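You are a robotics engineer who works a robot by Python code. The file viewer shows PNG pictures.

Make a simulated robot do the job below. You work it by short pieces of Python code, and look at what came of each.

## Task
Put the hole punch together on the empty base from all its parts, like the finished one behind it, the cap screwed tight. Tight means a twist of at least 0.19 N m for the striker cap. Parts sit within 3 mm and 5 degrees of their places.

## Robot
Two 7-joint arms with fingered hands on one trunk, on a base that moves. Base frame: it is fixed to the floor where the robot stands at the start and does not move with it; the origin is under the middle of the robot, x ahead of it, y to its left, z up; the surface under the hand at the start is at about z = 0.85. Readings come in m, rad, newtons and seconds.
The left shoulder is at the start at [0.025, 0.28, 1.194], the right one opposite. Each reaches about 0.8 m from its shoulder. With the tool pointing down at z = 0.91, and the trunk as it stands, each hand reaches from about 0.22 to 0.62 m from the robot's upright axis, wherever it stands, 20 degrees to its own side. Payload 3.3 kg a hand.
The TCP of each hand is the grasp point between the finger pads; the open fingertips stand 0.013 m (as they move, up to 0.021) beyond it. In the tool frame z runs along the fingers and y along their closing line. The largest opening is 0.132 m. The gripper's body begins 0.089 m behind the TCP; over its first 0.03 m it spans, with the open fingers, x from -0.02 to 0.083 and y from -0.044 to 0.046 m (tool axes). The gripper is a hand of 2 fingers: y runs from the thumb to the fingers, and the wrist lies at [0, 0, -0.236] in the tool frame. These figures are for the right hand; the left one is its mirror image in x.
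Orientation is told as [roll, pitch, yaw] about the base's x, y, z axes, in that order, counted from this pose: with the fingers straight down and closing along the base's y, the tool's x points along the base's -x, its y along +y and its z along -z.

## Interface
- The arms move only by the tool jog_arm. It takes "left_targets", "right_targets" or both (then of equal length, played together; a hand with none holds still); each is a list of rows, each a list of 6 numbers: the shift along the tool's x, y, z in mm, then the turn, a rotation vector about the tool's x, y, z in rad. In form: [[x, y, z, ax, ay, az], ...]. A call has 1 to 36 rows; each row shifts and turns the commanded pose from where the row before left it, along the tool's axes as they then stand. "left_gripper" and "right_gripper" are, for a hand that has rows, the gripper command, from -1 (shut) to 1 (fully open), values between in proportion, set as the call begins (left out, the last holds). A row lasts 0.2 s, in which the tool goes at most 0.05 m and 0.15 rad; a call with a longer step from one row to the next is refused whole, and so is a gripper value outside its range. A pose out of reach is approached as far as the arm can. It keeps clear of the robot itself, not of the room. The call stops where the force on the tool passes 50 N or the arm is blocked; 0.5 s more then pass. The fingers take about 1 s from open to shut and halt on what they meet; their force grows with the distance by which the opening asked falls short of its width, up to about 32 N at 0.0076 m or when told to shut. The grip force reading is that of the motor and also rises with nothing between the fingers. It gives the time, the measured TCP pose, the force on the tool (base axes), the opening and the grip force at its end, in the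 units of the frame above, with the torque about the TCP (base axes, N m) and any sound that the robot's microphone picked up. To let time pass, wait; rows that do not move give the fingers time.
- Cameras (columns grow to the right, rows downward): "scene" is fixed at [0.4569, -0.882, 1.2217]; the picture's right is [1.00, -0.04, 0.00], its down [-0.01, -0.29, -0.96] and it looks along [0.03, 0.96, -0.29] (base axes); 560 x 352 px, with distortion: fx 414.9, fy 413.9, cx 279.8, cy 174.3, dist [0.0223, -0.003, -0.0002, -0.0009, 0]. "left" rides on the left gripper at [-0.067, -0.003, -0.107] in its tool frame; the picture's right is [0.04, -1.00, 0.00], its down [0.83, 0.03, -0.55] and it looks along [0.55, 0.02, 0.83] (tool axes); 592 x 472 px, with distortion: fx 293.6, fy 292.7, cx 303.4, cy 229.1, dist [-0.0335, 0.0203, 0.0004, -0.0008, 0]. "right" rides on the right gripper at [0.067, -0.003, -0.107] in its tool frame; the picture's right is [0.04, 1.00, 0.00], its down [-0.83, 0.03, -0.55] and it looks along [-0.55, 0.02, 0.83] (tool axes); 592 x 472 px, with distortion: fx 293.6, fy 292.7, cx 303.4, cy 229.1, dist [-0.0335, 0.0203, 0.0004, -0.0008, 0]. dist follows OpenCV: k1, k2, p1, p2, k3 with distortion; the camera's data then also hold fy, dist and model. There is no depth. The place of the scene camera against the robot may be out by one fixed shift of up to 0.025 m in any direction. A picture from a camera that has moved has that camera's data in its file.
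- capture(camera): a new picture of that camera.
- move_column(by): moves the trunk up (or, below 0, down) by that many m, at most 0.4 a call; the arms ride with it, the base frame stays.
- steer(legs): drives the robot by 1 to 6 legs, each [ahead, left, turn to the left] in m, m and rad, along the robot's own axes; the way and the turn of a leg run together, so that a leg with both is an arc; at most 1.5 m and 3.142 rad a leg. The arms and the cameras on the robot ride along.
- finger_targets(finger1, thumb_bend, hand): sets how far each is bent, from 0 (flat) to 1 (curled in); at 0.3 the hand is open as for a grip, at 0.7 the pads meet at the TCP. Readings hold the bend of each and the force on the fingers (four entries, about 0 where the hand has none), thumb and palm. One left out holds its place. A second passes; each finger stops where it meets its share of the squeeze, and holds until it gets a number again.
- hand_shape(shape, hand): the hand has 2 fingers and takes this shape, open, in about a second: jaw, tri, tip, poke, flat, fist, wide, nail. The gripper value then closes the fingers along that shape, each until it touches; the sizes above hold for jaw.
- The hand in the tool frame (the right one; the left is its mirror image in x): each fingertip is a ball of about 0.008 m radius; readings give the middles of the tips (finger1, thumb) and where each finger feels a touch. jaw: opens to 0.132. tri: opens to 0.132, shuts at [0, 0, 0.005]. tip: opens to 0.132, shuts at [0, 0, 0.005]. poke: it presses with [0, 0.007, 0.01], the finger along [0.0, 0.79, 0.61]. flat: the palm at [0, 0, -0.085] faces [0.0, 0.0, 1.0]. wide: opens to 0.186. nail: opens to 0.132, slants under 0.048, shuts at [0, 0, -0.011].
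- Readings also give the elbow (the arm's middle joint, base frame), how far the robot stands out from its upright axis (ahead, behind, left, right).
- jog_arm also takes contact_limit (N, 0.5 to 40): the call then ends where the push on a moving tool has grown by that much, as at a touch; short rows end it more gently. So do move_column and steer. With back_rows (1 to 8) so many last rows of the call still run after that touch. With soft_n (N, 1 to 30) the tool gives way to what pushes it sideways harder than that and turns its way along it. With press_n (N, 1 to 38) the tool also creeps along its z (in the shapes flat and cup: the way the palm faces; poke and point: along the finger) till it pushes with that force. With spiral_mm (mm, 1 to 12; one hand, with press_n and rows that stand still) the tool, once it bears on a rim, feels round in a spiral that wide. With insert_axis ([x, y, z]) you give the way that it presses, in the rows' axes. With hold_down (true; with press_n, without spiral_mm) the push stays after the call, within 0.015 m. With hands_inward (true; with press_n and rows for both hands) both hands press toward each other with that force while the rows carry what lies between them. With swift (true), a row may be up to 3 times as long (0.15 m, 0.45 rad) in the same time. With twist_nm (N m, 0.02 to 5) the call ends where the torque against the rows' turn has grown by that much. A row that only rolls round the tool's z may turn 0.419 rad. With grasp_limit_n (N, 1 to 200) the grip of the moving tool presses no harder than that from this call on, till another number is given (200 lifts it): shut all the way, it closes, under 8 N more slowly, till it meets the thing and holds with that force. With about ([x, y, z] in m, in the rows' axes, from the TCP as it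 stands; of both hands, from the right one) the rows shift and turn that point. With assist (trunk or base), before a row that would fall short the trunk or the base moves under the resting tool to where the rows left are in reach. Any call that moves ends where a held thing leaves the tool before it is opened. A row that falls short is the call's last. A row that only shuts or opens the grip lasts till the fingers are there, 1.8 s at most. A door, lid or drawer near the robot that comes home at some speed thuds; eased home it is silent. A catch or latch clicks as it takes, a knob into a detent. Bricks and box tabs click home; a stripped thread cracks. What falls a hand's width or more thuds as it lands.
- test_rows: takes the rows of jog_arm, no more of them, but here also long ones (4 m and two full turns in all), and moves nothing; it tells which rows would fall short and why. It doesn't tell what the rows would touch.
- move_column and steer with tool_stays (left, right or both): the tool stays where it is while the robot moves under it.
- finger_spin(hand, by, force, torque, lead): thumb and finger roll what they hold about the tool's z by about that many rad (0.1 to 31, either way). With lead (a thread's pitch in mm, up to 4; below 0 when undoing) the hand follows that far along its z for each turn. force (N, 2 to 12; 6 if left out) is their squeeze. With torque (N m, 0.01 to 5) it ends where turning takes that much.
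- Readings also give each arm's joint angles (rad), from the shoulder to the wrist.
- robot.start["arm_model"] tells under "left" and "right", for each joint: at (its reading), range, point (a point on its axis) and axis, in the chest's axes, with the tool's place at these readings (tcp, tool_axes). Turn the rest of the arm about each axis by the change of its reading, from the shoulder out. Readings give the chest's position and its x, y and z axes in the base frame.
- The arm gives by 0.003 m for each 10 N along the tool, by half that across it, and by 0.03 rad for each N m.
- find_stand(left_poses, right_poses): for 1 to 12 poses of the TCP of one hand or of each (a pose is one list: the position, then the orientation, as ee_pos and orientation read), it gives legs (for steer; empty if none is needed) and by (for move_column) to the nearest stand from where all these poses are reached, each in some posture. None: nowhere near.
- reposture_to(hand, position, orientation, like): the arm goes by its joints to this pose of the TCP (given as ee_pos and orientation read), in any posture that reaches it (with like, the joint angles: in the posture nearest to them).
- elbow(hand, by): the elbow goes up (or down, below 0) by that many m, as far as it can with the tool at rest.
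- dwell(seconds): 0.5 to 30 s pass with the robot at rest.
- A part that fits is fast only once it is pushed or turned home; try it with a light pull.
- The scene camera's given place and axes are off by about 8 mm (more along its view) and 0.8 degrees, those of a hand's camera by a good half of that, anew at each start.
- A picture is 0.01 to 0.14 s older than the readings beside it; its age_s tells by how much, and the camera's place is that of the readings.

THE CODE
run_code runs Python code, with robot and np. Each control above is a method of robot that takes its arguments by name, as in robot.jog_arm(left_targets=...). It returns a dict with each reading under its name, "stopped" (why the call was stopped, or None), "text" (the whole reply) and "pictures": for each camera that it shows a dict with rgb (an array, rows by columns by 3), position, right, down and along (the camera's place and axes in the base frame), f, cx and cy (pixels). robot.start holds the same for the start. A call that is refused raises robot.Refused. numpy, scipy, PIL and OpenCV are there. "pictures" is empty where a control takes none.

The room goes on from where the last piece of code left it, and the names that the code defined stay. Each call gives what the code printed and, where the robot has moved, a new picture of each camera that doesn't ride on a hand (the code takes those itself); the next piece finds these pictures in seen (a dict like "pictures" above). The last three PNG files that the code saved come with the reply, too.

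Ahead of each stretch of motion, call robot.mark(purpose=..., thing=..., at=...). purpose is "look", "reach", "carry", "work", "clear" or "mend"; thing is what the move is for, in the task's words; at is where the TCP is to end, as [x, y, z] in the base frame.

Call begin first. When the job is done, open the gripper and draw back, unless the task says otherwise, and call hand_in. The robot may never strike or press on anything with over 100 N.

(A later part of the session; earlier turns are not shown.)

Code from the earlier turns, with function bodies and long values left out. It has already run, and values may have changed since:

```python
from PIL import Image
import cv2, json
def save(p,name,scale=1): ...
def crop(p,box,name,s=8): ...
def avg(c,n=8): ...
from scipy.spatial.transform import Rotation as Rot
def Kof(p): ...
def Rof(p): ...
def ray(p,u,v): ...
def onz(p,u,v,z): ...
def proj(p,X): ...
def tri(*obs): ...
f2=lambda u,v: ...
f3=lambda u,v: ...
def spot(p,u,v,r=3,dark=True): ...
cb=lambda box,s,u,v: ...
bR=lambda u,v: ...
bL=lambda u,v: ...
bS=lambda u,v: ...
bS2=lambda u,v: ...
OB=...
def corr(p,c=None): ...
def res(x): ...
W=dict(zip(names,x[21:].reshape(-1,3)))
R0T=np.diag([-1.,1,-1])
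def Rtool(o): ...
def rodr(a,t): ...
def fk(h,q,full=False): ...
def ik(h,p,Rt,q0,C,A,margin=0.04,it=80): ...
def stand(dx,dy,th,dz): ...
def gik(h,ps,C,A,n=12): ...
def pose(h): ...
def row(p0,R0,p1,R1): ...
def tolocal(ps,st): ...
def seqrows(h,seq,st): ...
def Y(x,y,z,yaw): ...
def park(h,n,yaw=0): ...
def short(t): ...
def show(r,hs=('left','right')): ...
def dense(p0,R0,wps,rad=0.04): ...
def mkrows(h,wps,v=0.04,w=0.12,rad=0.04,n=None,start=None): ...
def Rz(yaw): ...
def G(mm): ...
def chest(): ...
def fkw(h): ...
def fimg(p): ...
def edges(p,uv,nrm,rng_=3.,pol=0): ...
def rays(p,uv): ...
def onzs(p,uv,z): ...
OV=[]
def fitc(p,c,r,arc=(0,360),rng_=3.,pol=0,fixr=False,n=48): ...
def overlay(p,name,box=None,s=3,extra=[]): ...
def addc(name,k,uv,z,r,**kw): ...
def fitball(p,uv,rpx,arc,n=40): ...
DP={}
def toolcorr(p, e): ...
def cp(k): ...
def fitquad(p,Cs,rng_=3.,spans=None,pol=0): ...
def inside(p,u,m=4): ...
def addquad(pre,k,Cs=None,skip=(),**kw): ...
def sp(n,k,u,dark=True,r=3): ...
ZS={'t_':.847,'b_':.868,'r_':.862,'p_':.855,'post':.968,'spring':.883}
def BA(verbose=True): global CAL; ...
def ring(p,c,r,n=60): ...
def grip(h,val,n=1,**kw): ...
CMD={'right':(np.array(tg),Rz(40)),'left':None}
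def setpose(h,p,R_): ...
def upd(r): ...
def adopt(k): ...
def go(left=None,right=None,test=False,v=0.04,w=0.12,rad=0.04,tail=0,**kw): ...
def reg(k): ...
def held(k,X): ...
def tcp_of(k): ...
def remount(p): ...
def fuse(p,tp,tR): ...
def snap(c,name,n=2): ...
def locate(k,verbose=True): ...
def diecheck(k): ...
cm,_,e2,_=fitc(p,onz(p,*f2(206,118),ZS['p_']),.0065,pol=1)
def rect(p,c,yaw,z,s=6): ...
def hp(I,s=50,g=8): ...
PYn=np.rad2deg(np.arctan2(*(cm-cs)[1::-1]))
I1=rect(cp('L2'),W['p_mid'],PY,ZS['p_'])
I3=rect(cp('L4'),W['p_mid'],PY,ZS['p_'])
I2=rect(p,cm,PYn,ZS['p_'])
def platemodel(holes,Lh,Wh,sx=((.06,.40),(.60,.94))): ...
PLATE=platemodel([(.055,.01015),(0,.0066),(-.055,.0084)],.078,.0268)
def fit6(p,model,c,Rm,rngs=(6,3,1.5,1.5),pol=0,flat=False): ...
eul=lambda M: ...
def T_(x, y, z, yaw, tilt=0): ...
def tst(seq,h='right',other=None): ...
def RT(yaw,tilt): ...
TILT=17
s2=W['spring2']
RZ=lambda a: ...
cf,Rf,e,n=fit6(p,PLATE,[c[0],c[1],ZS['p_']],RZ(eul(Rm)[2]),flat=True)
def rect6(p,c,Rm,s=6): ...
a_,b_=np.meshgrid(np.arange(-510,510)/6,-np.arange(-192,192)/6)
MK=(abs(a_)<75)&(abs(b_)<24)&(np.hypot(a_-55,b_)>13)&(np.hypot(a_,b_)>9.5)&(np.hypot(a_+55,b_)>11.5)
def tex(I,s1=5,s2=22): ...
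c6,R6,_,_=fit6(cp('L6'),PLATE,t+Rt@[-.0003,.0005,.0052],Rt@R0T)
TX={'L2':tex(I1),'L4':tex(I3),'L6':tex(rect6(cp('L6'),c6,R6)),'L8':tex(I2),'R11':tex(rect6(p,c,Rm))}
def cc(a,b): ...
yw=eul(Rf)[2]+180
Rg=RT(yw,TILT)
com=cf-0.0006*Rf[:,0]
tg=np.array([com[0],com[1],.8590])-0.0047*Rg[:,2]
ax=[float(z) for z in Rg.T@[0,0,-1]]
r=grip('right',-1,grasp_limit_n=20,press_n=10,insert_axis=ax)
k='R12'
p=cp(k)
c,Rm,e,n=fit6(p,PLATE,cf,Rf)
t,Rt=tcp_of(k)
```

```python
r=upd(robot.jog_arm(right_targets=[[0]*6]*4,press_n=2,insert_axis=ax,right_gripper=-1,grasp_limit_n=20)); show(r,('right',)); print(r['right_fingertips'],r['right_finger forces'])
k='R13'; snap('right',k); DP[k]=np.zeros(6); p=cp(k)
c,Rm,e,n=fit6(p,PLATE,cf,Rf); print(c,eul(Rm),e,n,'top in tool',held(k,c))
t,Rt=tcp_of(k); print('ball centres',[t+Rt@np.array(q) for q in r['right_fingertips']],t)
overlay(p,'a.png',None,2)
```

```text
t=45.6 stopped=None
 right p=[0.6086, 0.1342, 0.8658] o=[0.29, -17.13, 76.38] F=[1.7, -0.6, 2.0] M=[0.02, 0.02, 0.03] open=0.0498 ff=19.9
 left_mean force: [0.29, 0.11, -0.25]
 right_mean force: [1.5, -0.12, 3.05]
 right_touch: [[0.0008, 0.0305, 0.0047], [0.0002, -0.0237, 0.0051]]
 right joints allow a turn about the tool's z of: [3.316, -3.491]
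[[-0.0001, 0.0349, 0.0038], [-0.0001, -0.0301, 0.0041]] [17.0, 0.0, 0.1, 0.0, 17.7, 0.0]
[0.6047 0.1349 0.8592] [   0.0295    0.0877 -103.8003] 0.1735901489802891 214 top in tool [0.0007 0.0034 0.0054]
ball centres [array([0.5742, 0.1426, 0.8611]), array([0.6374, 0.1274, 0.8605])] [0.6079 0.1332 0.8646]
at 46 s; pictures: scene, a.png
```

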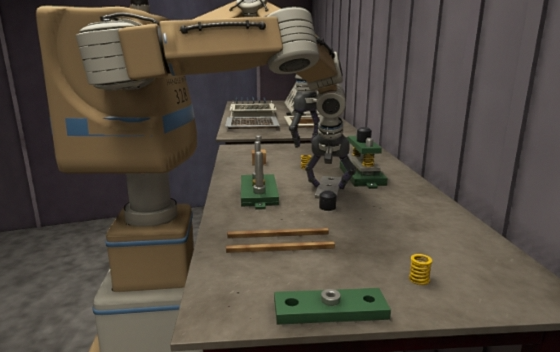

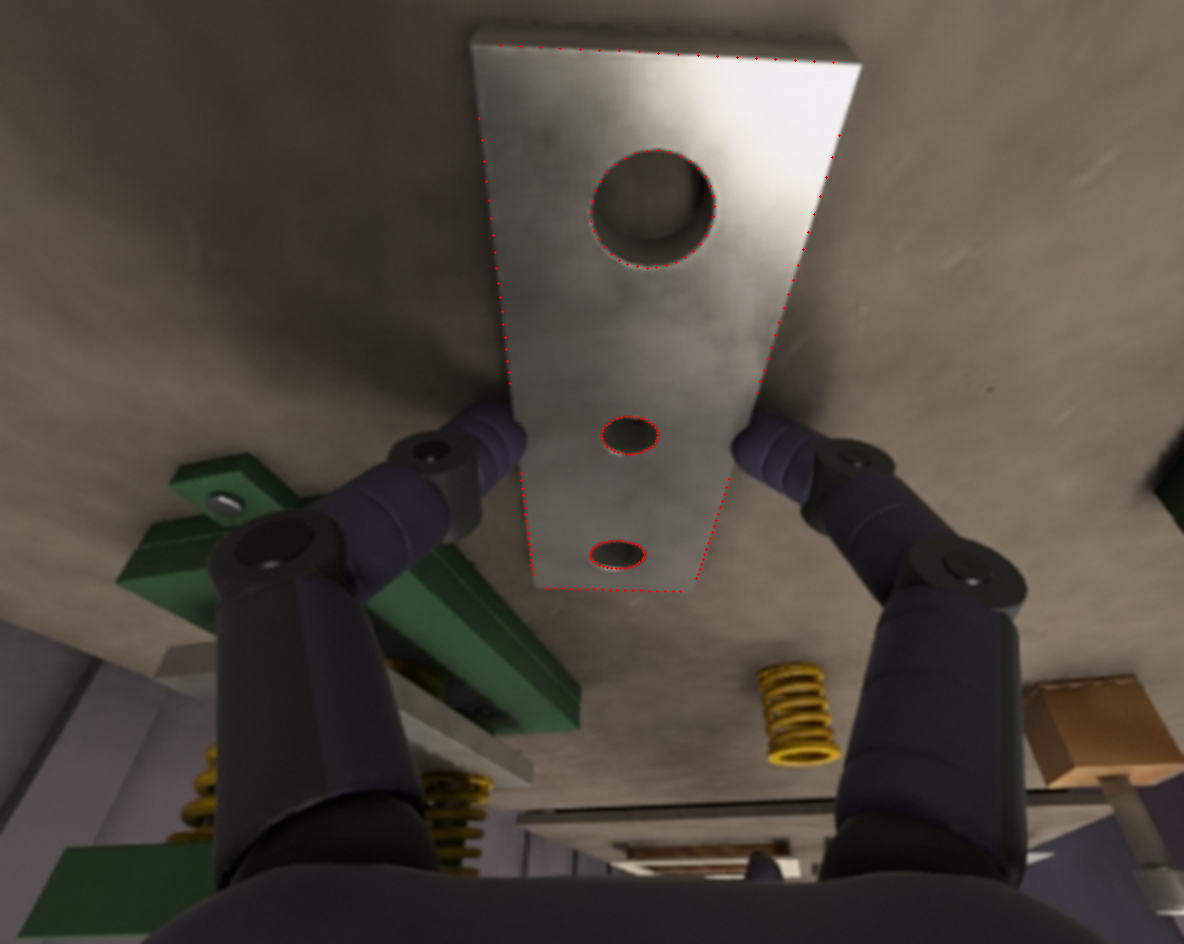

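```python
adopt('R13'); t,Rt=pose('right')
def yawed(R_,dy): return RZ(dy)@R_
dY=93.4-eul(Rt@R0T)[2]
wps=[([t[0]-.008,t[1],.889],yawed(Rt,1)),([.522,.115,.892],yawed(Rt,dY*.7)),([.511,0,.892],yawed(Rt,dY)),([.505,-.172,.889],yawed(Rt,dY)),([.505,-.172,.8755],yawed(Rt,dY))]
robot.mark(purpose='mend',thing='steel plate',at=[.505,-.172,.8755])
print(len(mkrows('right',wps,.045,.12,[.015,.04,.04,.012])))
r=go(right=wps,v=.045,rad=[.015,.04,.04,.012])
if r:
    print(r['right_fingertips'],r['right_finger forces'])
    k='R14'; snap('right',k); DP[k]=np.zeros(6); p=cp(k); t,Rt=tcp_of(k)
    c,Rm,e,n=fit6(p,PLATE,t+Rt@[.0007,.0034,.006],RZ(-86.6)); print(c,eul(Rm),e,n,'top in tool',held(k,c))
    overlay(p,'a.png',None,2)
```

```text
11
t=47.3 stopped=stopped in row 6 (right hand): the held thing left the tool; the commanded pose is now the measured one
 right p=[0.5156, 0.0562, 0.8921] o=[-0.29, -17.25, 91.21] F=[-0.9, 0.4, -0.4] M=[0.0, -0.01, 0.0] open=0.0059 ff=0.2
 right joints allow a turn about the tool's z of: [2.967, -3.316]
 stopped in row 6 (right hand): the held thing left the tool; the commanded pose is now the measured one
[[-0.0006, 0.0131, 0.0057], [0.0, -0.0105, 0.0049]] [0.1, 0.1, 0.1, 0.0, 0.0, 0.0]
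[0.5128 0.057  0.889 ] [ -3.4566  -0.0133 -86.6091] 0.2391234412375035 56 top in tool [-0.0002  0.0021  0.0028]
at 47 s; pictures: scene, a.png
```

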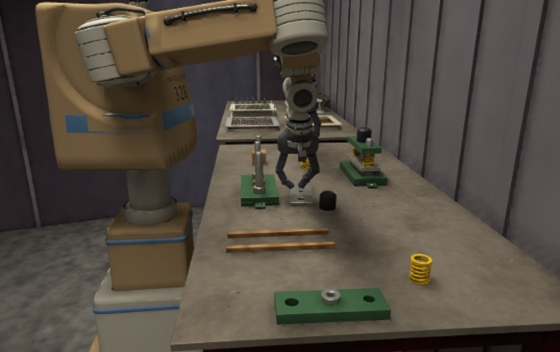

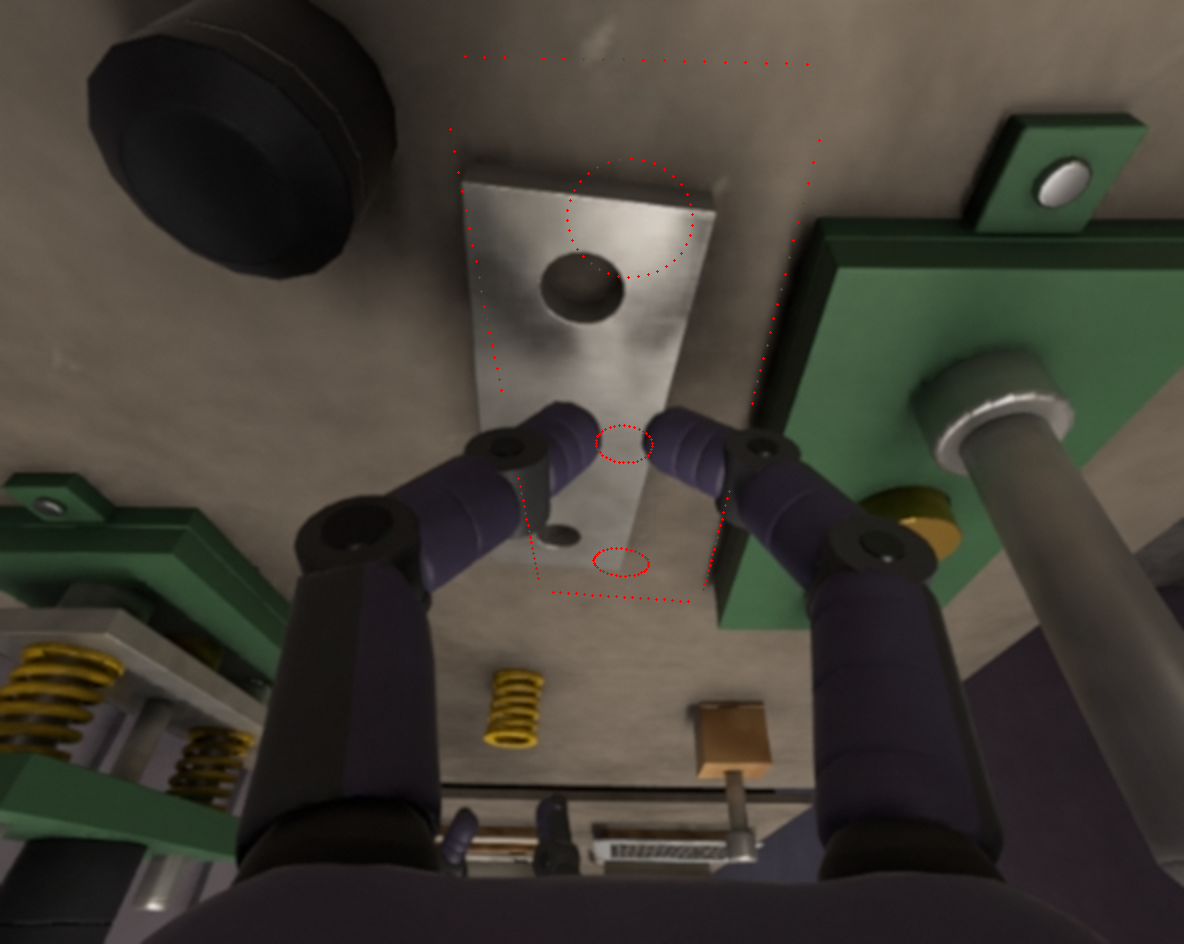

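```python
k='R14'
addquad('b_',k,rng_=4,spans=[[(.35,.95)],[(.03,.25),(.75,.95)],[(.03,.3)],[(.3,.6)]],skip=(1,3,4),pol=0)
addc('screwA',k,f2(1063,183),.858,.0042,pol=-1); addc('spring2',k,f2(511,739),ZS['spring'],.016,pol=(-1,-1,2),arc=(20,170),rng_=3)
OB['b_c3'][k]=f2(719,627); OV.clear(); locate(k); p=cp(k)
cb_=onz(p,*f2(582,288),ZS['p_']); cs_=onz(p,*f2(559,537),ZS['p_']); ya=np.rad2deg(np.arctan2(*(cb_-cs_)[1::-1])); print(cb_,cs_,ya)
ex=RZ(ya)[:,0]
cf,Rf,e,n=fit6(p,PLATE,cb_-.055*ex,RZ(ya),rngs=(3,2,1.5),flat=True); print(cf,eul(Rf),e,n)
print('same face as R11:',cc(tex(rect6(p,cf,Rf)),TX['R11']),'orig',cc(tex(rect6(p,cf,Rf)),TX['L4']))
for s in (-.078,0,.06,.078): print(s,cf+s*Rf[:,0]-.0268*Rf[:,1],cf+s*Rf[:,0]+.0268*Rf[:,1])
print(W['b_c2'],W['b_c3'],W['cap'])
OV.append((ring(p,W['cap'],.0127),None)); OV.append((ring(p,[*W['cap'][:2],.8494],.0195),None))
overlay(p,'a.png',None,2)
print(tst([Y(.525,.045,.90,90),Y(.525,.045,.864,90),Y(.515,-.171,.878,93)]))
# finger outline in the tool frame, from the scene picture
crop(snap('scene','S3'),(255,135,345,215),'b.png',12)
```

```text
b_ R14 sides [180.4  90.8 180.5  89.7] [0.4208 0.1057 0.8711]
screwA R14 [0.4261 0.0043 0.858 ] dia 8.6 err 0.09
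spring2 R14 [0.5601 0.3419 0.8868] dia 25.8 err 0.11
R14 tcp [0.5158 0.0552 0.8918] [ -0.3281 -17.2581  91.2803] dp [ 0.0009 -0.0008  0.0002 -0.0001 -0.      0.0013] {'screwA': [-0.0, -0.4], 'b_c2': [-0.0, 0.2], 'b_c3': [-0.3, 0.6], 'spring2': [0.5, -2.4]}
[0.5253 0.0349 0.8587] [0.5316 0.1469 0.8587] -93.22243826424729
[0.5286 0.0902 0.8587] [ -0.     0.   -93.37] 0.2238914972110299 162
same face as R11: 0.21 orig -0.09
-0.078 [0.5064 0.1696 0.8587] [0.5599 0.1665 0.8587]
0 [0.5018 0.0918 0.8587] [0.5553 0.0886 0.8587]
0.06 [0.4983 0.0319 0.8587] [0.5518 0.0287 0.8587]
0.078 [0.4972 0.0139 0.8587] [0.5507 0.0107 0.8587]
[0.4722 0.0178 0.871 ] [0.4608 0.197  0.8711] [0.5832 0.001  0.8856]
every row is in reach
at 47 s; pictures: scene, a.png, b.png
```

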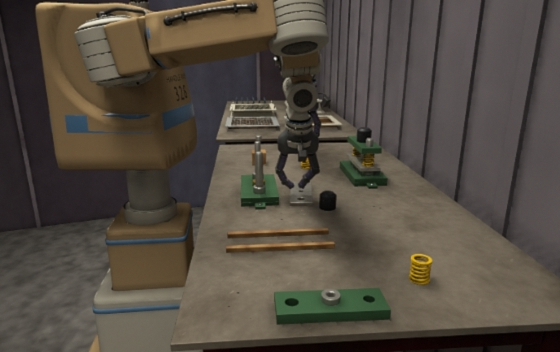

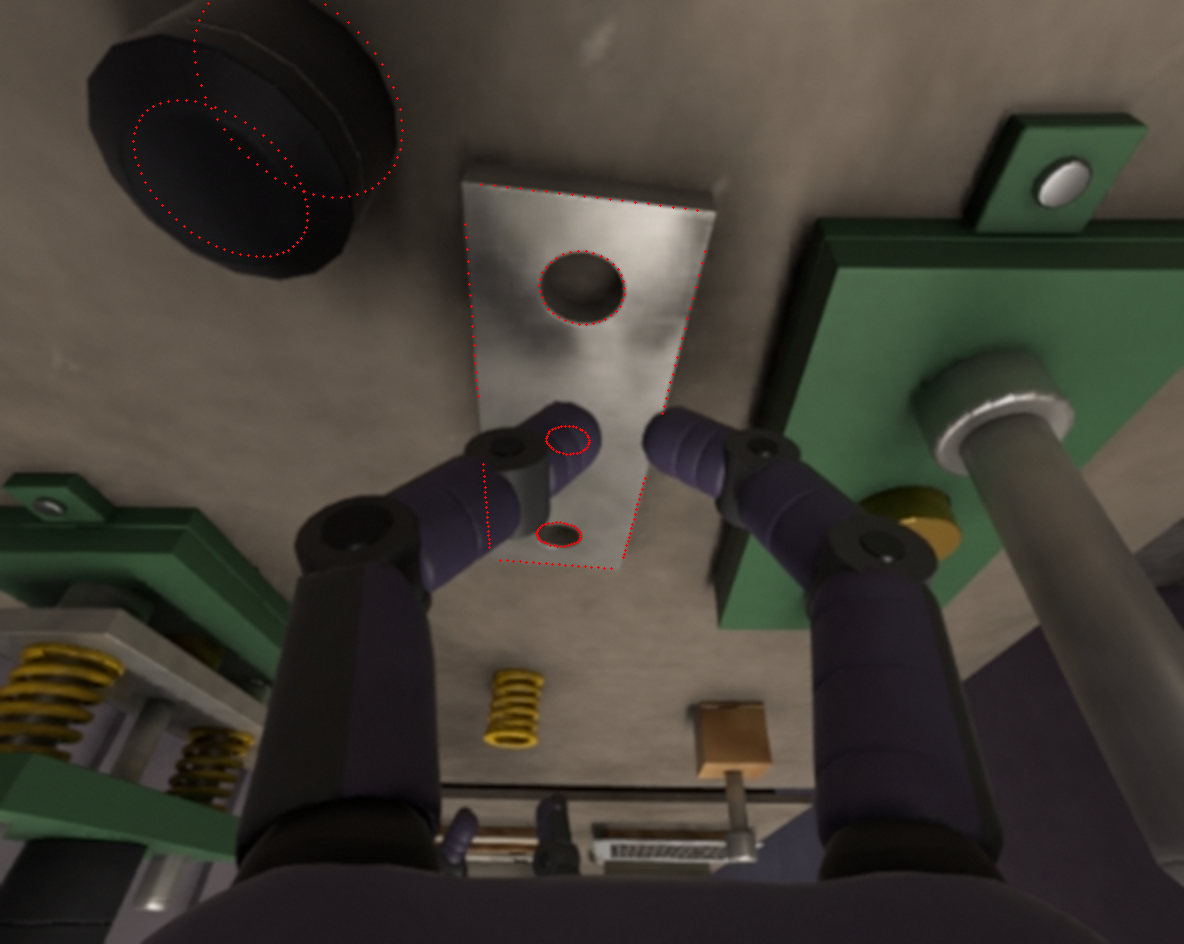

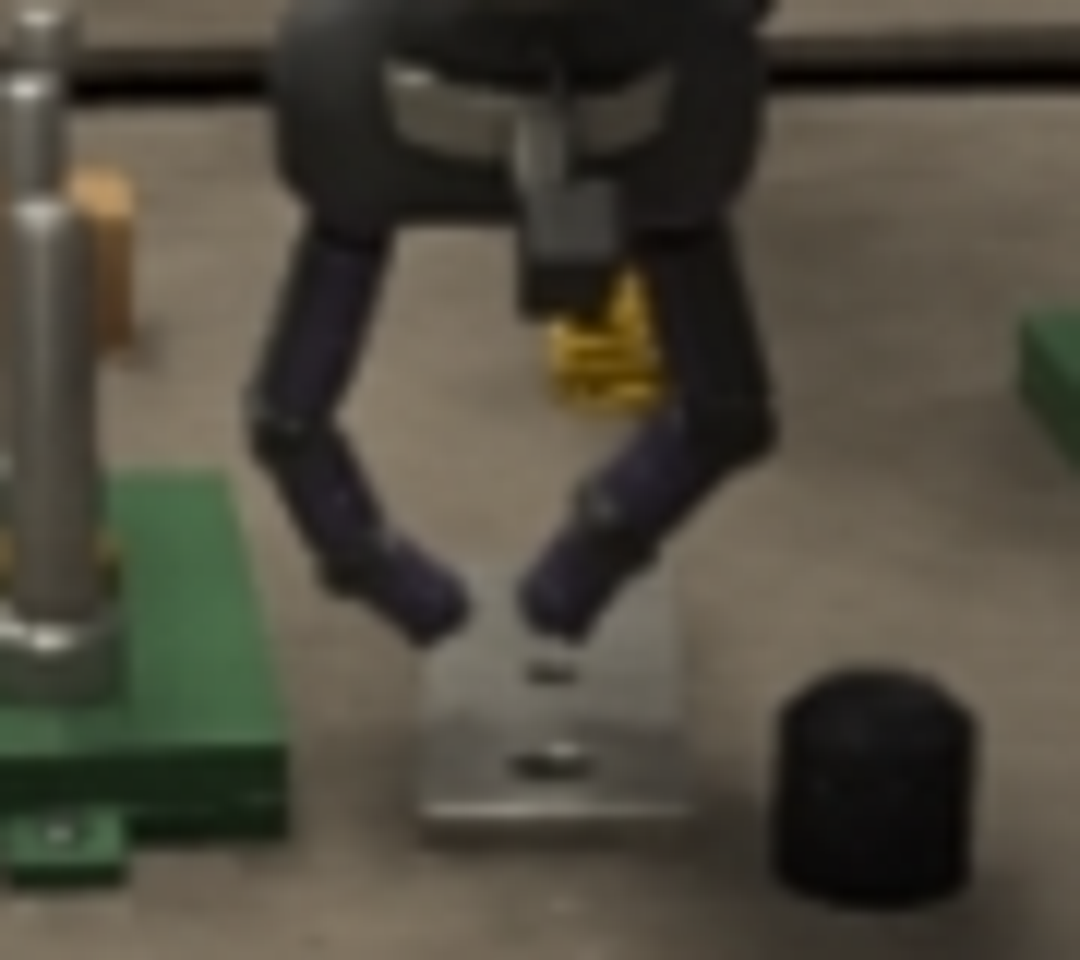

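```python
adopt('R14'); OB['spring2'].pop('R14'); ex=Rf[:,0]; yw=eul(Rf)[2]+180; Rg=RT(yw,TILT)
ball=cf-(.078+.014)*ex; tg=np.array([ball[0],ball[1],0])-0.0047*Rg[:,2]*[1,1,0]+[0,0,.868]; print(tg)
robot.mark(purpose='mend',thing='steel plate',at=list(tg))
r=go(right=[(tg+[0,0,.024],Rg),(tg,Rg)],v=.035,rad=.018,right_gripper=G(20))
if r:
    print(r['right_fingertips'])
    k='R15'; snap('right',k); DP[k]=np.zeros(6); p=cp(k); t,Rt=tcp_of(k)
    c,Rm,e,n=fit6(p,PLATE,cf,Rf); print(c,eul(Rm),e,n,'tcp',t)
    overlay(p,'a.png',None,2)
```

```text
[0.5339 0.1807 0.868 ]
t=49.2 stopped=None
 right p=[0.5346, 0.1807, 0.8679] o=[0.0, -16.84, 86.57] F=[0.1, 0.0, 0.6] M=[-0.02, 0.03, 0.01] open=0.0197 ff=0.1
 right joints allow a turn about the tool's z of: [3.142, -1.745]
[[-0.0001, 0.0179, 0.0054], [0.0001, -0.0188, 0.0044]]
[0.5277 0.0894 0.8579] [  0.1135   0.4635 -93.4145] 0.10608909564197624 90 tcp [0.534  0.1808 0.8676]
at 49 s; pictures: scene, a.png
```

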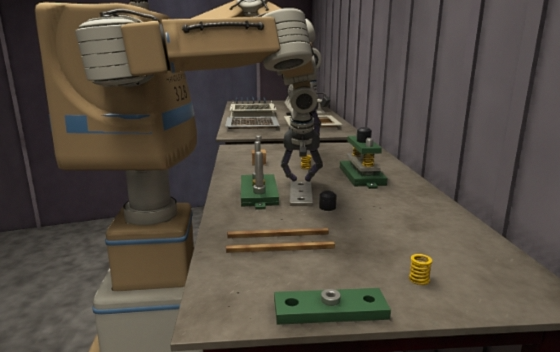

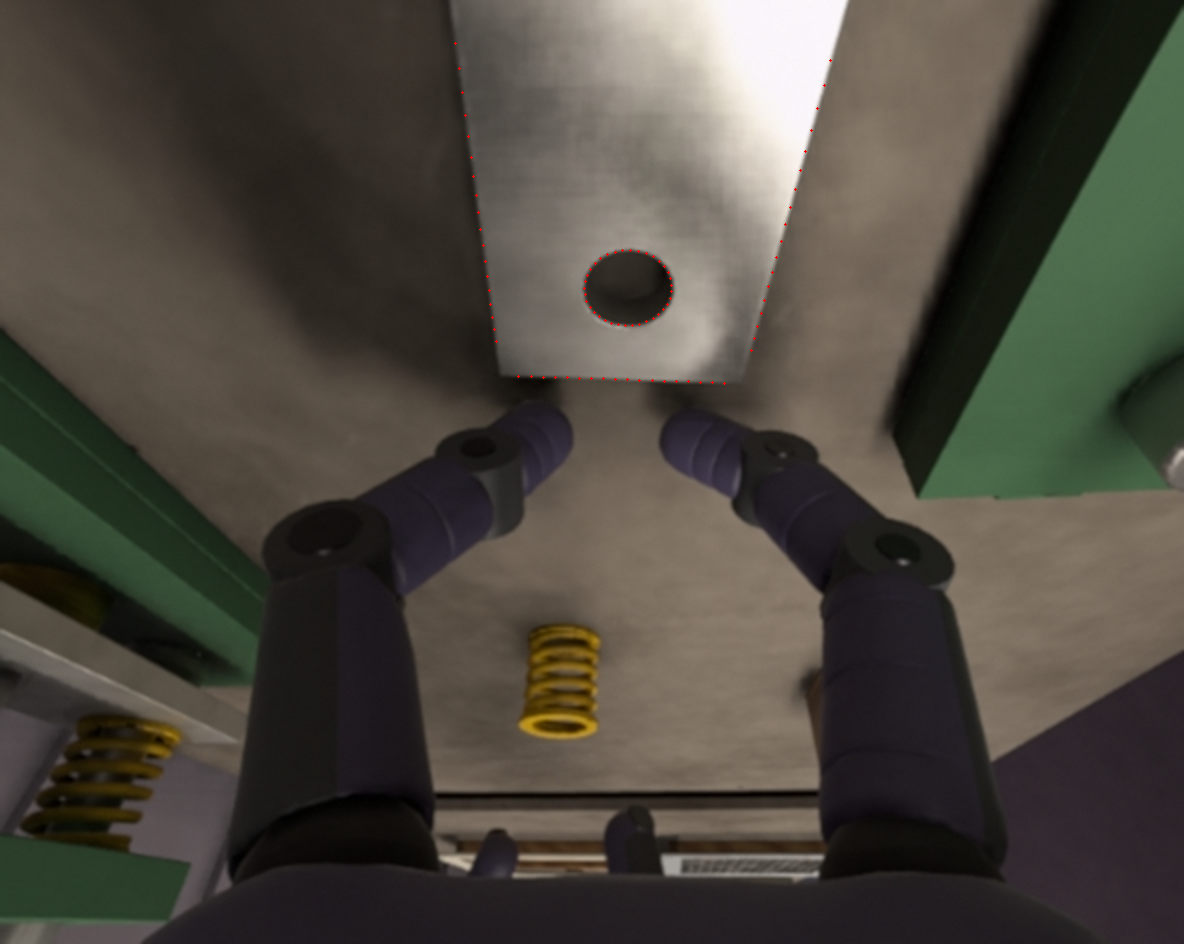

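```python
adopt('R15'); t,Rt=pose('right'); t1=t+[-.001,-.003,-.0028]; t2=t1+.119*ex
robot.mark(purpose='mend',thing='steel plate',at=list(t2))
r=go(right=[(t1,Rt),(t2,Rt)],v=.014,rad=.002)
if r:
    k='R16'; snap('right',k); DP[k]=np.zeros(6); p=cp(k); t,Rt=tcp_of(k)
    c,Rm,e,n=fit6(p,PLATE,cf+.116*ex,Rf,rngs=(10,5,3,1.5),flat=True); print(c,eul(Rm),e,n,'tcp',t)
    overlay(p,'a.png',None,2)
```

```text
t=51.8 stopped=None
 right p=[0.5247, 0.058, 0.8656] o=[0.0, -17.07, 86.52] F=[0.7, 1.8, 1.2] M=[0.01, 0.0, 0.03] open=0.0205 ff=0.0
 right_touch: [[0.0062, 0.0199, 0.0042], [0.0071, -0.019, 0.0037]]
 right joints allow a turn about the tool's z of: [2.967, -3.316]
[ 0.5181 -0.0243  0.8587] [ -0.       0.     -94.4975] 0.2786372539251845 106 tcp [0.5247 0.0583 0.8658]
at 52 s; pictures: scene, a.png
```

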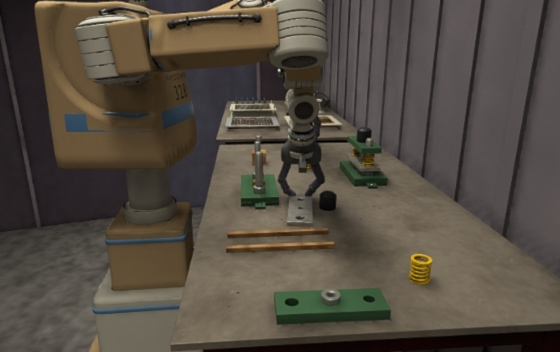

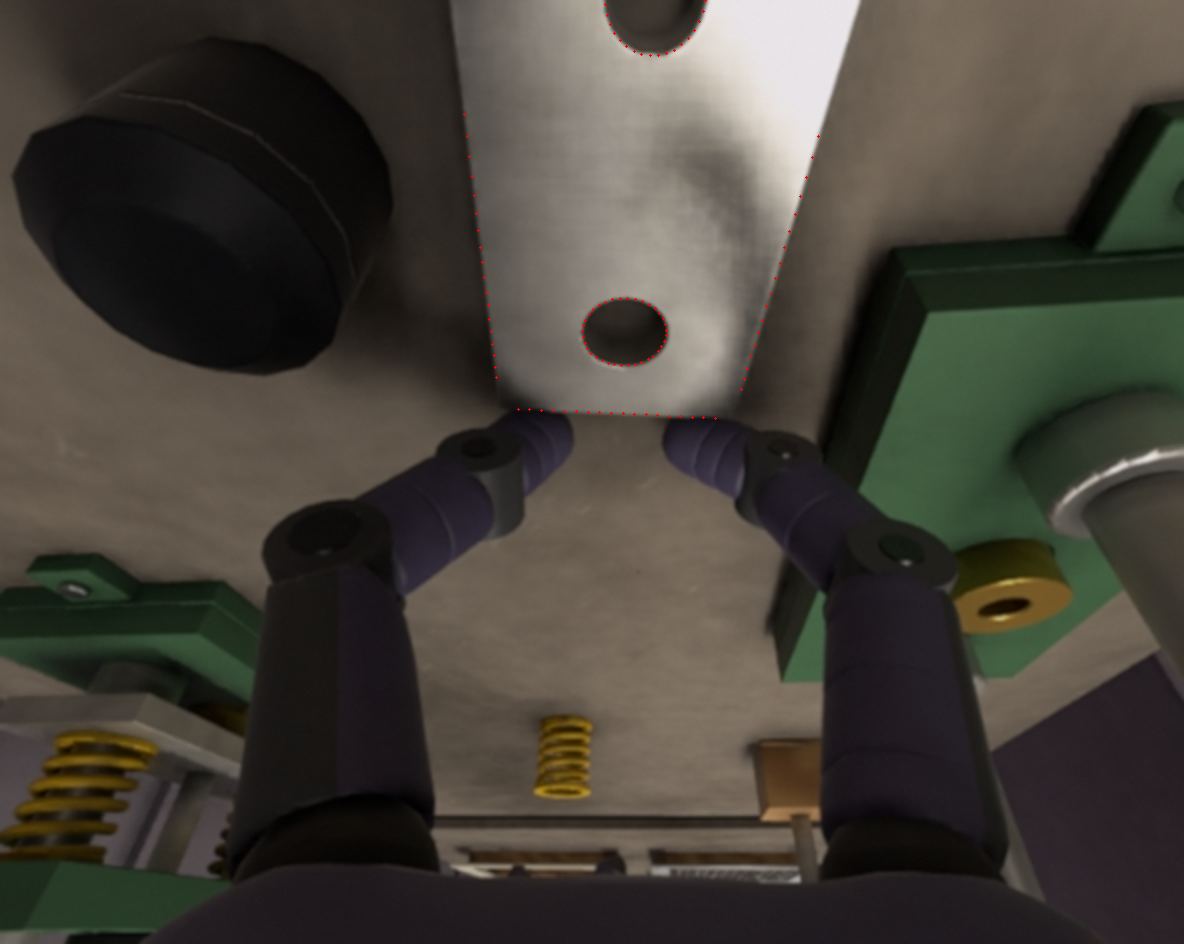

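```python
adopt('R16'); t,Rt=pose('right'); cf,Rf=c,Rm; ex=Rf[:,0]; yw=eul(Rf)[2]+180; pin_=cf+.061*ex
robot.mark(purpose='mend',thing='steel plate',at=[pin_[0],pin_[1],.864])
r=go(right=[([t[0],t[1]+.002,.908],Rt),([pin_[0],pin_[1],.908],yw),([pin_[0],pin_[1],.888],yw)],v=.038,rad=[.018,.018])
if r:
    k='R17'; snap('right',k); DP[k]=np.zeros(6); p=cp(k); t,Rt=tcp_of(k)
    c,Rm,e,n=fit6(p,PLATE,cf,Rf,rngs=(8,5,3,1.5)); print(c,eul(Rm),e,n,'tcp',t)
    print('same face as R11:',cc(tex(rect6(p,c,Rm)),TX['R11']),'orig',cc(tex(rect6(p,c,Rm)),TX['L4']))
    overlay(p,'a.png',None,2)
```

```text
t=54.4 stopped=None
 right p=[0.5146, -0.083, 0.8869] o=[-0.11, -0.11, 85.71] F=[0.0, -0.2, 1.3] M=[0.02, 0.01, 0.02] open=0.02 ff=0.0
 right joints allow a turn about the tool's z of: [2.793, -3.142]
[ 0.5185 -0.0232  0.8581] [  0.0835   0.3503 -94.4738] 0.16832508186039052 209 tcp [ 0.5144 -0.0836  0.8861]
same face as R11: 0.62 orig 0.01
at 54 s; pictures: scene, a.png
```

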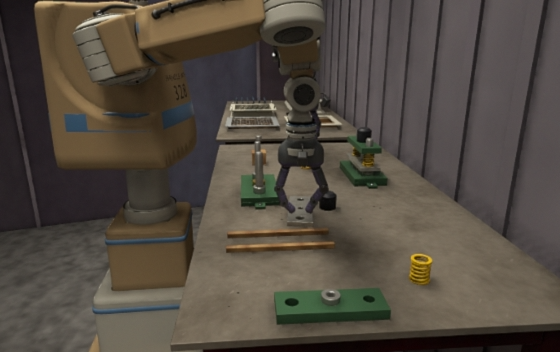

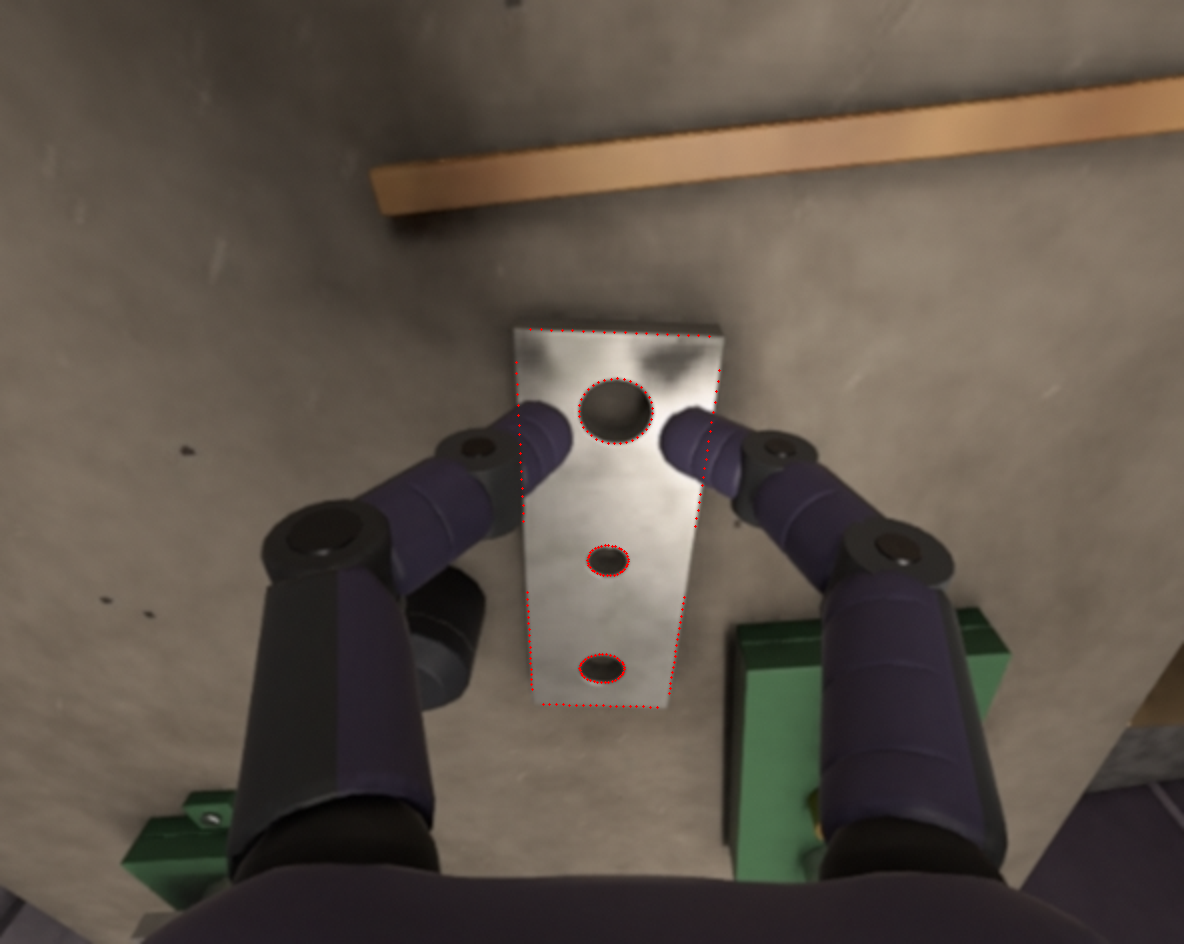

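```python
adopt('R17'); cf,Rf=c,Rm; ex=RZ(eul(Rf)[2])[:,0]; yw=eul(Rf)[2]+180; pin_=cf+.061*ex
r=go(right=[([pin_[0],pin_[1],.870],yw)],v=.007,right_gripper=G(66))
r=go(right=[([pin_[0],pin_[1],.860],yw)],v=.004,contact_limit=3)
r=grip('right',-1,grasp_limit_n=28,press_n=3); CMD['right']=None; upd(r)
k='R18'; snap('right',k); DP[k]=np.zeros(6); p=cp(k); t,Rt=tcp_of(k)
c,Rm,e,n=fit6(p,PLATE,cf,Rf); print(c,eul(Rm),e,n,'tcp',t,'pinch in plate',Rm.T@(t+Rt@[0,0,.0045]-c))
overlay(p,'a.png',None,2)
```

```text
t=55.5 stopped=None
 right p=[0.5129, -0.0824, 0.8699] o=[-0.06, -0.11, 85.2] F=[-0.3, 0.3, 0.0] M=[-0.02, 0.01, 0.0] open=0.0657 ff=0.0
 right joints allow a turn about the tool's z of: [2.967, -3.142]
t=57.0 stopped=stopped in row 5 (right hand): the force on the tool changed by as much as was asked; the commanded pose now lies on the row's line, as far along as the tool got
 right p=[0.5146, -0.0839, 0.8635] o=[0.11, -0.11, 85.2] F=[0.3, -0.7, 2.0] M=[0.0, 0.06, 0.02] open=0.0657 ff=0.0
 right_touch: [[0.0012, 0.0416, 0.0135], None]
 right joints allow a turn about the tool's z of: [2.967, -3.142]
 stopped in row 5 (right hand): the force on the tool changed by as much as was asked; the commanded pose now lies on the row's line, as far along as the tool got
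t=58.7 stopped=None
 right p=[0.5128, -0.0858, 0.8635] o=[0.06, -0.11, 85.14] F=[-0.8, -1.2, 4.3] M=[-0.07, 0.11, -0.03] open=0.0483 ff=27.4
 right_touch: [[-0.0006, 0.0282, 0.0066], [0.0004, -0.027, 0.0035]]
 right joints allow a turn about the tool's z of: [2.967, -3.142]
 tips [[-0.0005, 0.0324, 0.004], [0.0001, -0.0324, 0.0042]] [31.0, 0.0, 0.0, 0.0, 27.1, 0.0]
[ 0.5175 -0.0244  0.8587] [ -0.0949   0.2337 -95.1665] 0.16289791359695613 212 tcp [ 0.5129 -0.0854  0.8636] pinch in plate [0.0612 0.0008 0.0007]
at 59 s; pictures: scene, a.png
```

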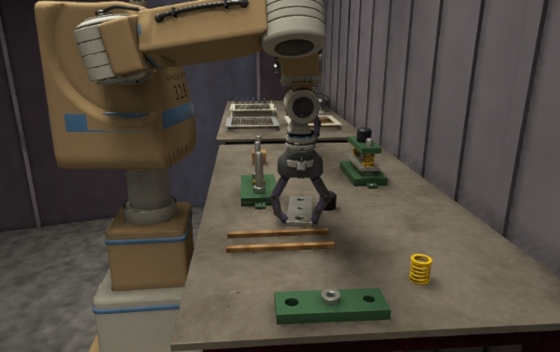

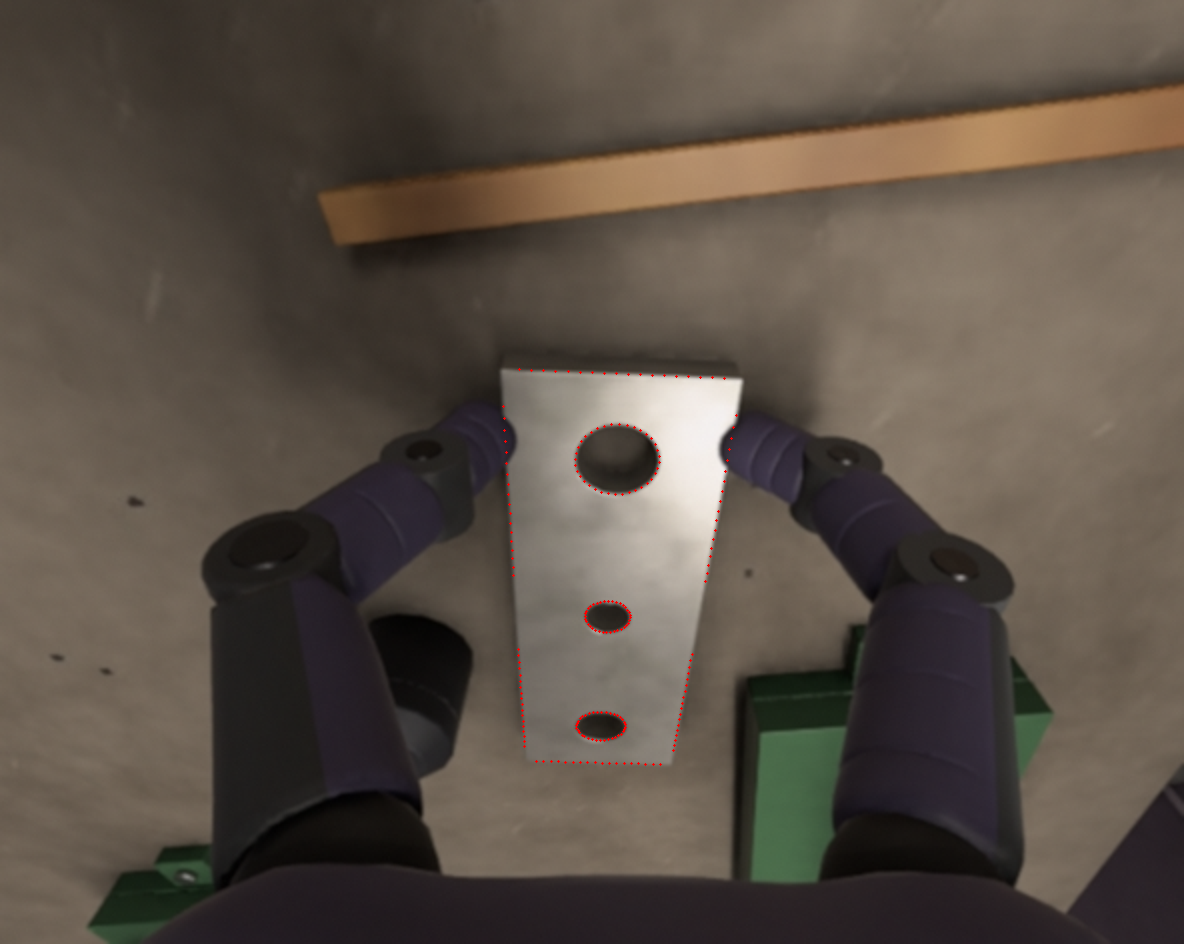

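```python
adopt('R18'); t,Rt=pose('right')
robot.mark(purpose='mend',thing='steel plate',at=[.508,-.171,.877])
r=go(right=[([t[0],t[1]-.008,.8805],RT(85.2,-6)),([.508,-.171,.8805],RT(88,-6)),([.508,-.171,.8775],RT(88,-5.3))],v=.022,rad=[.008,.002])
if r:
    print(r['right_fingertips'],r['right_finger forces'])
    k='R19'; snap('right',k); DP[k]=np.zeros(6); p=cp(k); t,Rt=tcp_of(k)
    Rm0=RZ(-92)@Rot.from_euler('y',-5.3,degrees=True).as_matrix()
    c,Rm,e,n=fit6(p,PLATE,t+Rt@[0,0,.0045]-Rm0@[.0612,.0008,.001],Rm0,rngs=(8,5,3,1.5)); print(c,eul(Rm),e,n,'tcp',t,'pinch in plate',Rm.T@(t+Rt@[0,0,.0045]-c))
    overlay(p,'a.png',None,2)
```

```text
t=60.4 stopped=None
 right p=[0.5093, -0.172, 0.8781] o=[0.06, 5.33, 88.06] F=[0.3, 0.0, -0.6] M=[0.0, -0.05, 0.03] open=0.0483 ff=27.5
 right_touch: [[0.0002, 0.0266, 0.0049], [-0.0003, -0.0269, 0.0035]]
 right joints allow a turn about the tool's z of: [2.967, -2.967]
[[0.0007, 0.0318, 0.0051], [0.0001, -0.0324, 0.0042]] [26.4, 0.0, 0.0, 0.0, 26.4, 0.0]
[ 0.5095 -0.1108  0.8667] [  0.4781  -5.26   -91.8521] 0.1702597766457637 209 tcp [ 0.5084 -0.1713  0.8775] pinch in plate [0.0613 0.0009 0.0008]
at 60 s; pictures: scene, a.png
```

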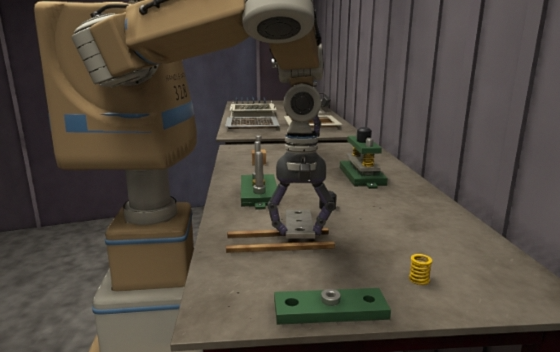

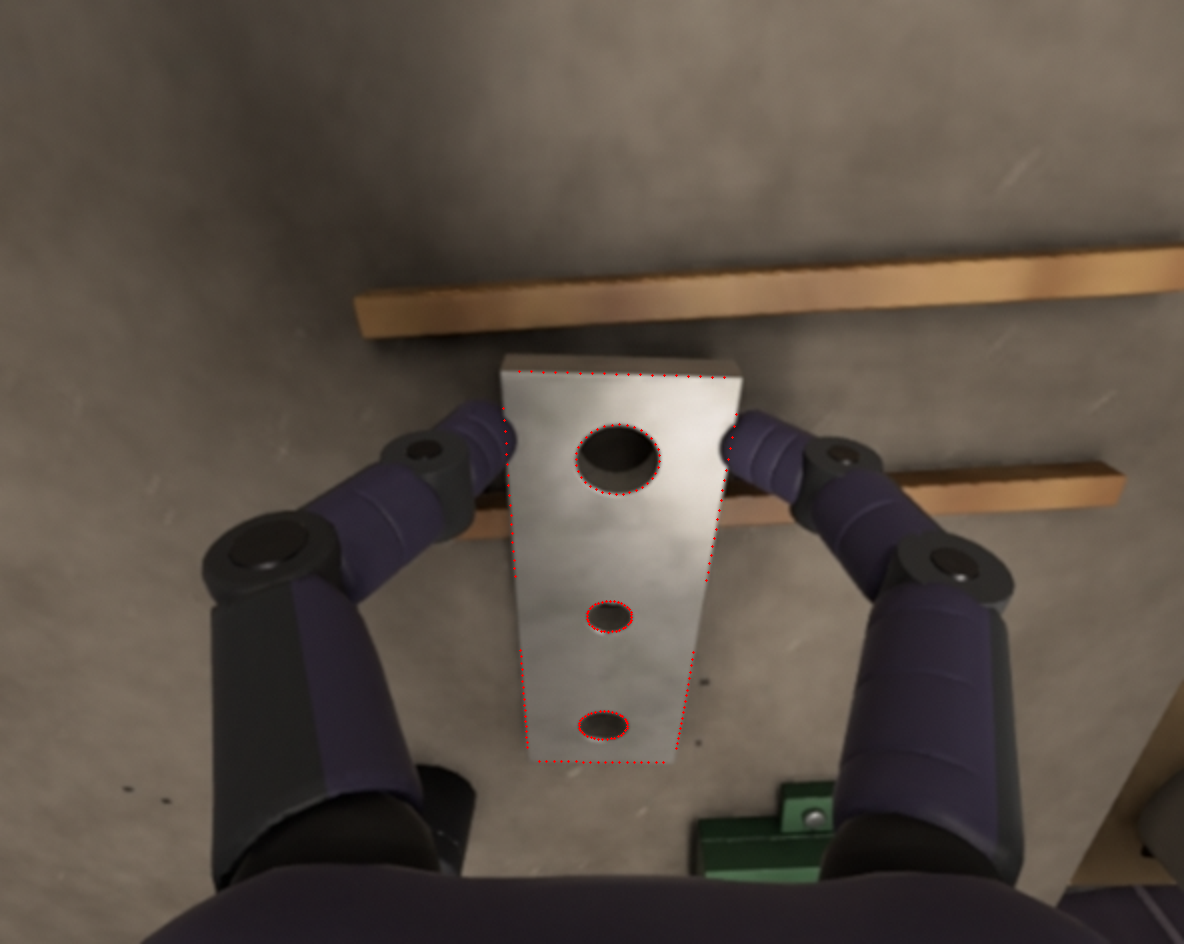

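```python
adopt('R19'); t,Rt=pose('right')
robot.mark(purpose='mend',thing='steel plate',at=[.508,-.171,.872])
r=go(right=[(t+[0,0,-.0062],RT(88,-3))],v=.003,right_gripper=G(62))
r=grip('right',-1,grasp_limit_n=24)
def pview(k,c0,R0_,model=PLATE,rngs=(8,5,3,1.5),name='a.png',**kw):
    snap('right',k); DP[k]=np.zeros(6); p=cp(k); t,Rt=tcp_of(k)
    if callable(c0): c0=c0(t,Rt)
    c,Rm,e,n=fit6(p,model,c0,R0_,rngs=rngs,**kw); print(k,c,eul(Rm),'err %.2f'%e,n,'tcp',t,'pinch in plate',Rm.T@(t+Rt@[0,0,.0045]-c))
    overlay(p,name,None,2); return c,Rm
c,Rm=pview('R20',c,Rm)
```

```text
t=61.5 stopped=None
 right p=[0.5083, -0.1724, 0.8716] o=[0.11, 3.04, 88.06] F=[-0.1, -0.3, 0.1] M=[0.0, -0.01, 0.05] open=0.062 ff=0.1
 right joints allow a turn about the tool's z of: [3.142, -2.967]
t=62.7 stopped=None
 right p=[0.5087, -0.1725, 0.8713] o=[0.11, 2.98, 88.18] F=[-0.1, -0.1, -0.2] M=[-0.01, -0.01, -0.02] open=0.0483 ff=24.1
 left_mean force: [-0.08, 0.03, 0.08]
 right_mean force: [0.56, 0.07, -0.05]
 right_touch: [[-0.0005, 0.0262, 0.0047], [0.0, -0.0275, 0.0041]]
 right joints allow a turn about the tool's z of: [3.142, -2.967]
 tips [[0.0001, 0.0323, 0.0055], [-0.0002, -0.0316, 0.0037]] [21.2, 0.0, 0.1, 0.0, 22.5, 0.1]
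R20 [ 0.5095 -0.1112  0.8665] [  0.4535  -5.2202 -91.9839] err 0.20 215 tcp [ 0.5083 -0.172   0.8705] pinch in plate [ 0.0608  0.0008 -0.0061]
at 63 s; pictures: scene, a.png
```

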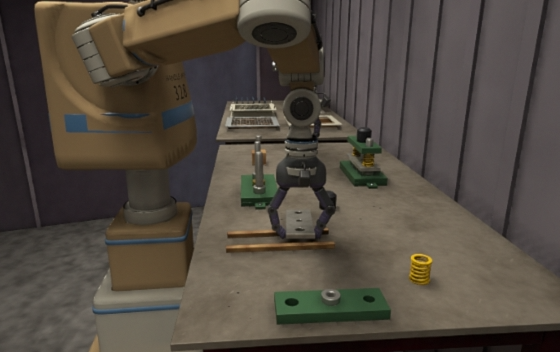

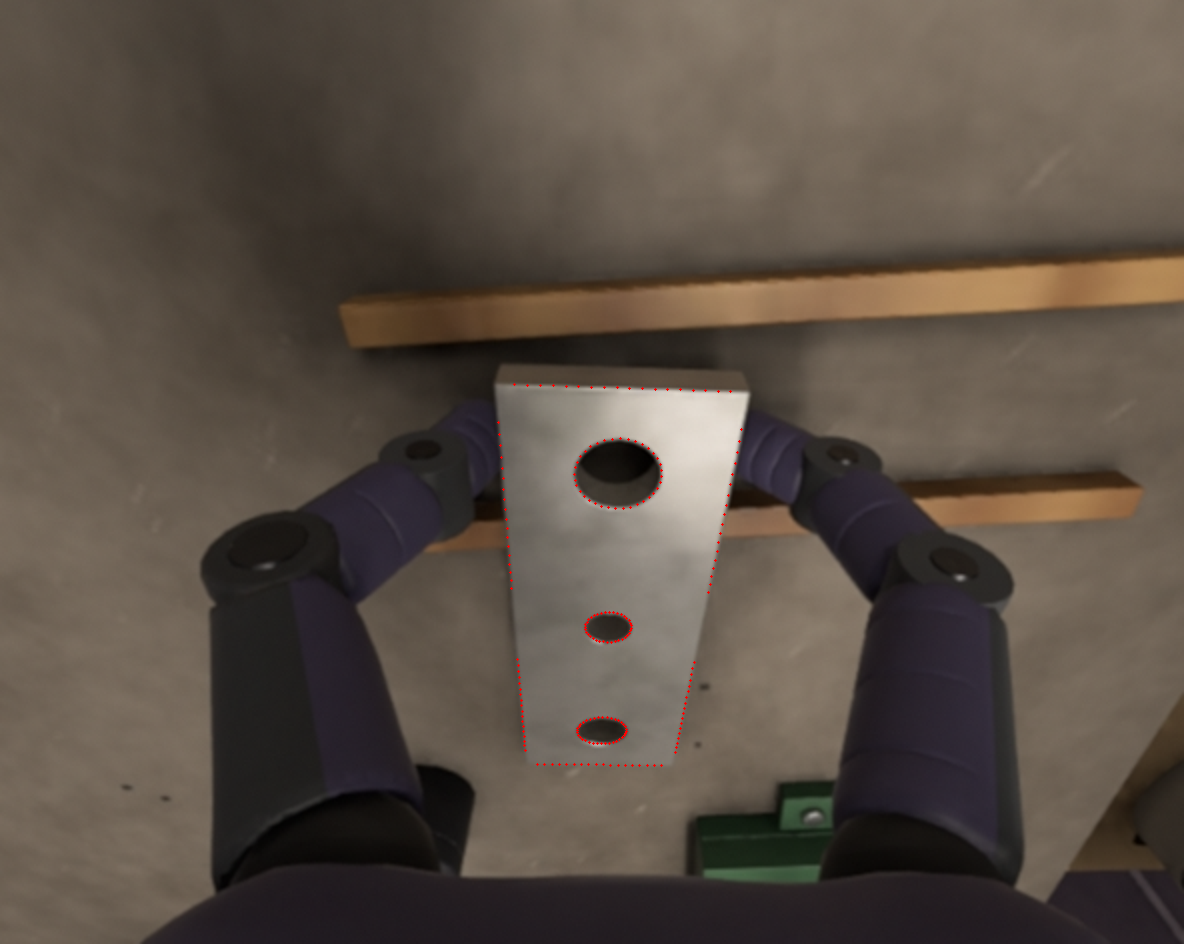

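```python
adopt('R20'); t,Rt=pose('right')
robot.mark(purpose='mend',thing='steel plate',at=[.508,-.14,1.015])
r=go(right=[([.5085,-.165,.905],RT(88,-2)),([.509,-.147,.945],RT(88,0))],v=.016,rad=.03)
if r:
    print(r['right_fingertips'],r['right_finger forces'])
    Rm0=RZ(-92)@Rot.from_euler('y',-39,degrees=True).as_matrix()
    c,Rm=pview('R21',lambda t,Rt:t+Rt@[0,0,.0045]-Rm0@[.0608,.0008,-.0055],Rm0,rngs=(12,8,5,3,1.5))
```

```text
t=64.5 stopped=None
 right p=[0.5097, -0.1447, 0.9451] o=[-0.23, -0.23, 88.01] F=[0.4, 1.1, -4.9] M=[-0.06, 0.02, -0.02] open=0.048 ff=24.4
 right_touch: [[0.0008, 0.0273, 0.0059], [0.0, -0.0262, 0.0041]]
 right joints allow a turn about the tool's z of: [2.967, -2.967]
[[0.0001, 0.0323, 0.0055], [-0.0002, -0.0316, 0.0037]] [23.0, 0.0, 0.0, 0.1, 22.8, 0.0]
R21 [ 0.5096 -0.093   0.9052] [  0.4483 -39.4285 -92.2672] err 0.17 170 tcp [ 0.5085 -0.1451  0.9444] pinch in plate [ 0.0623  0.0009 -0.0062]
at 65 s; pictures: scene, a.png
```

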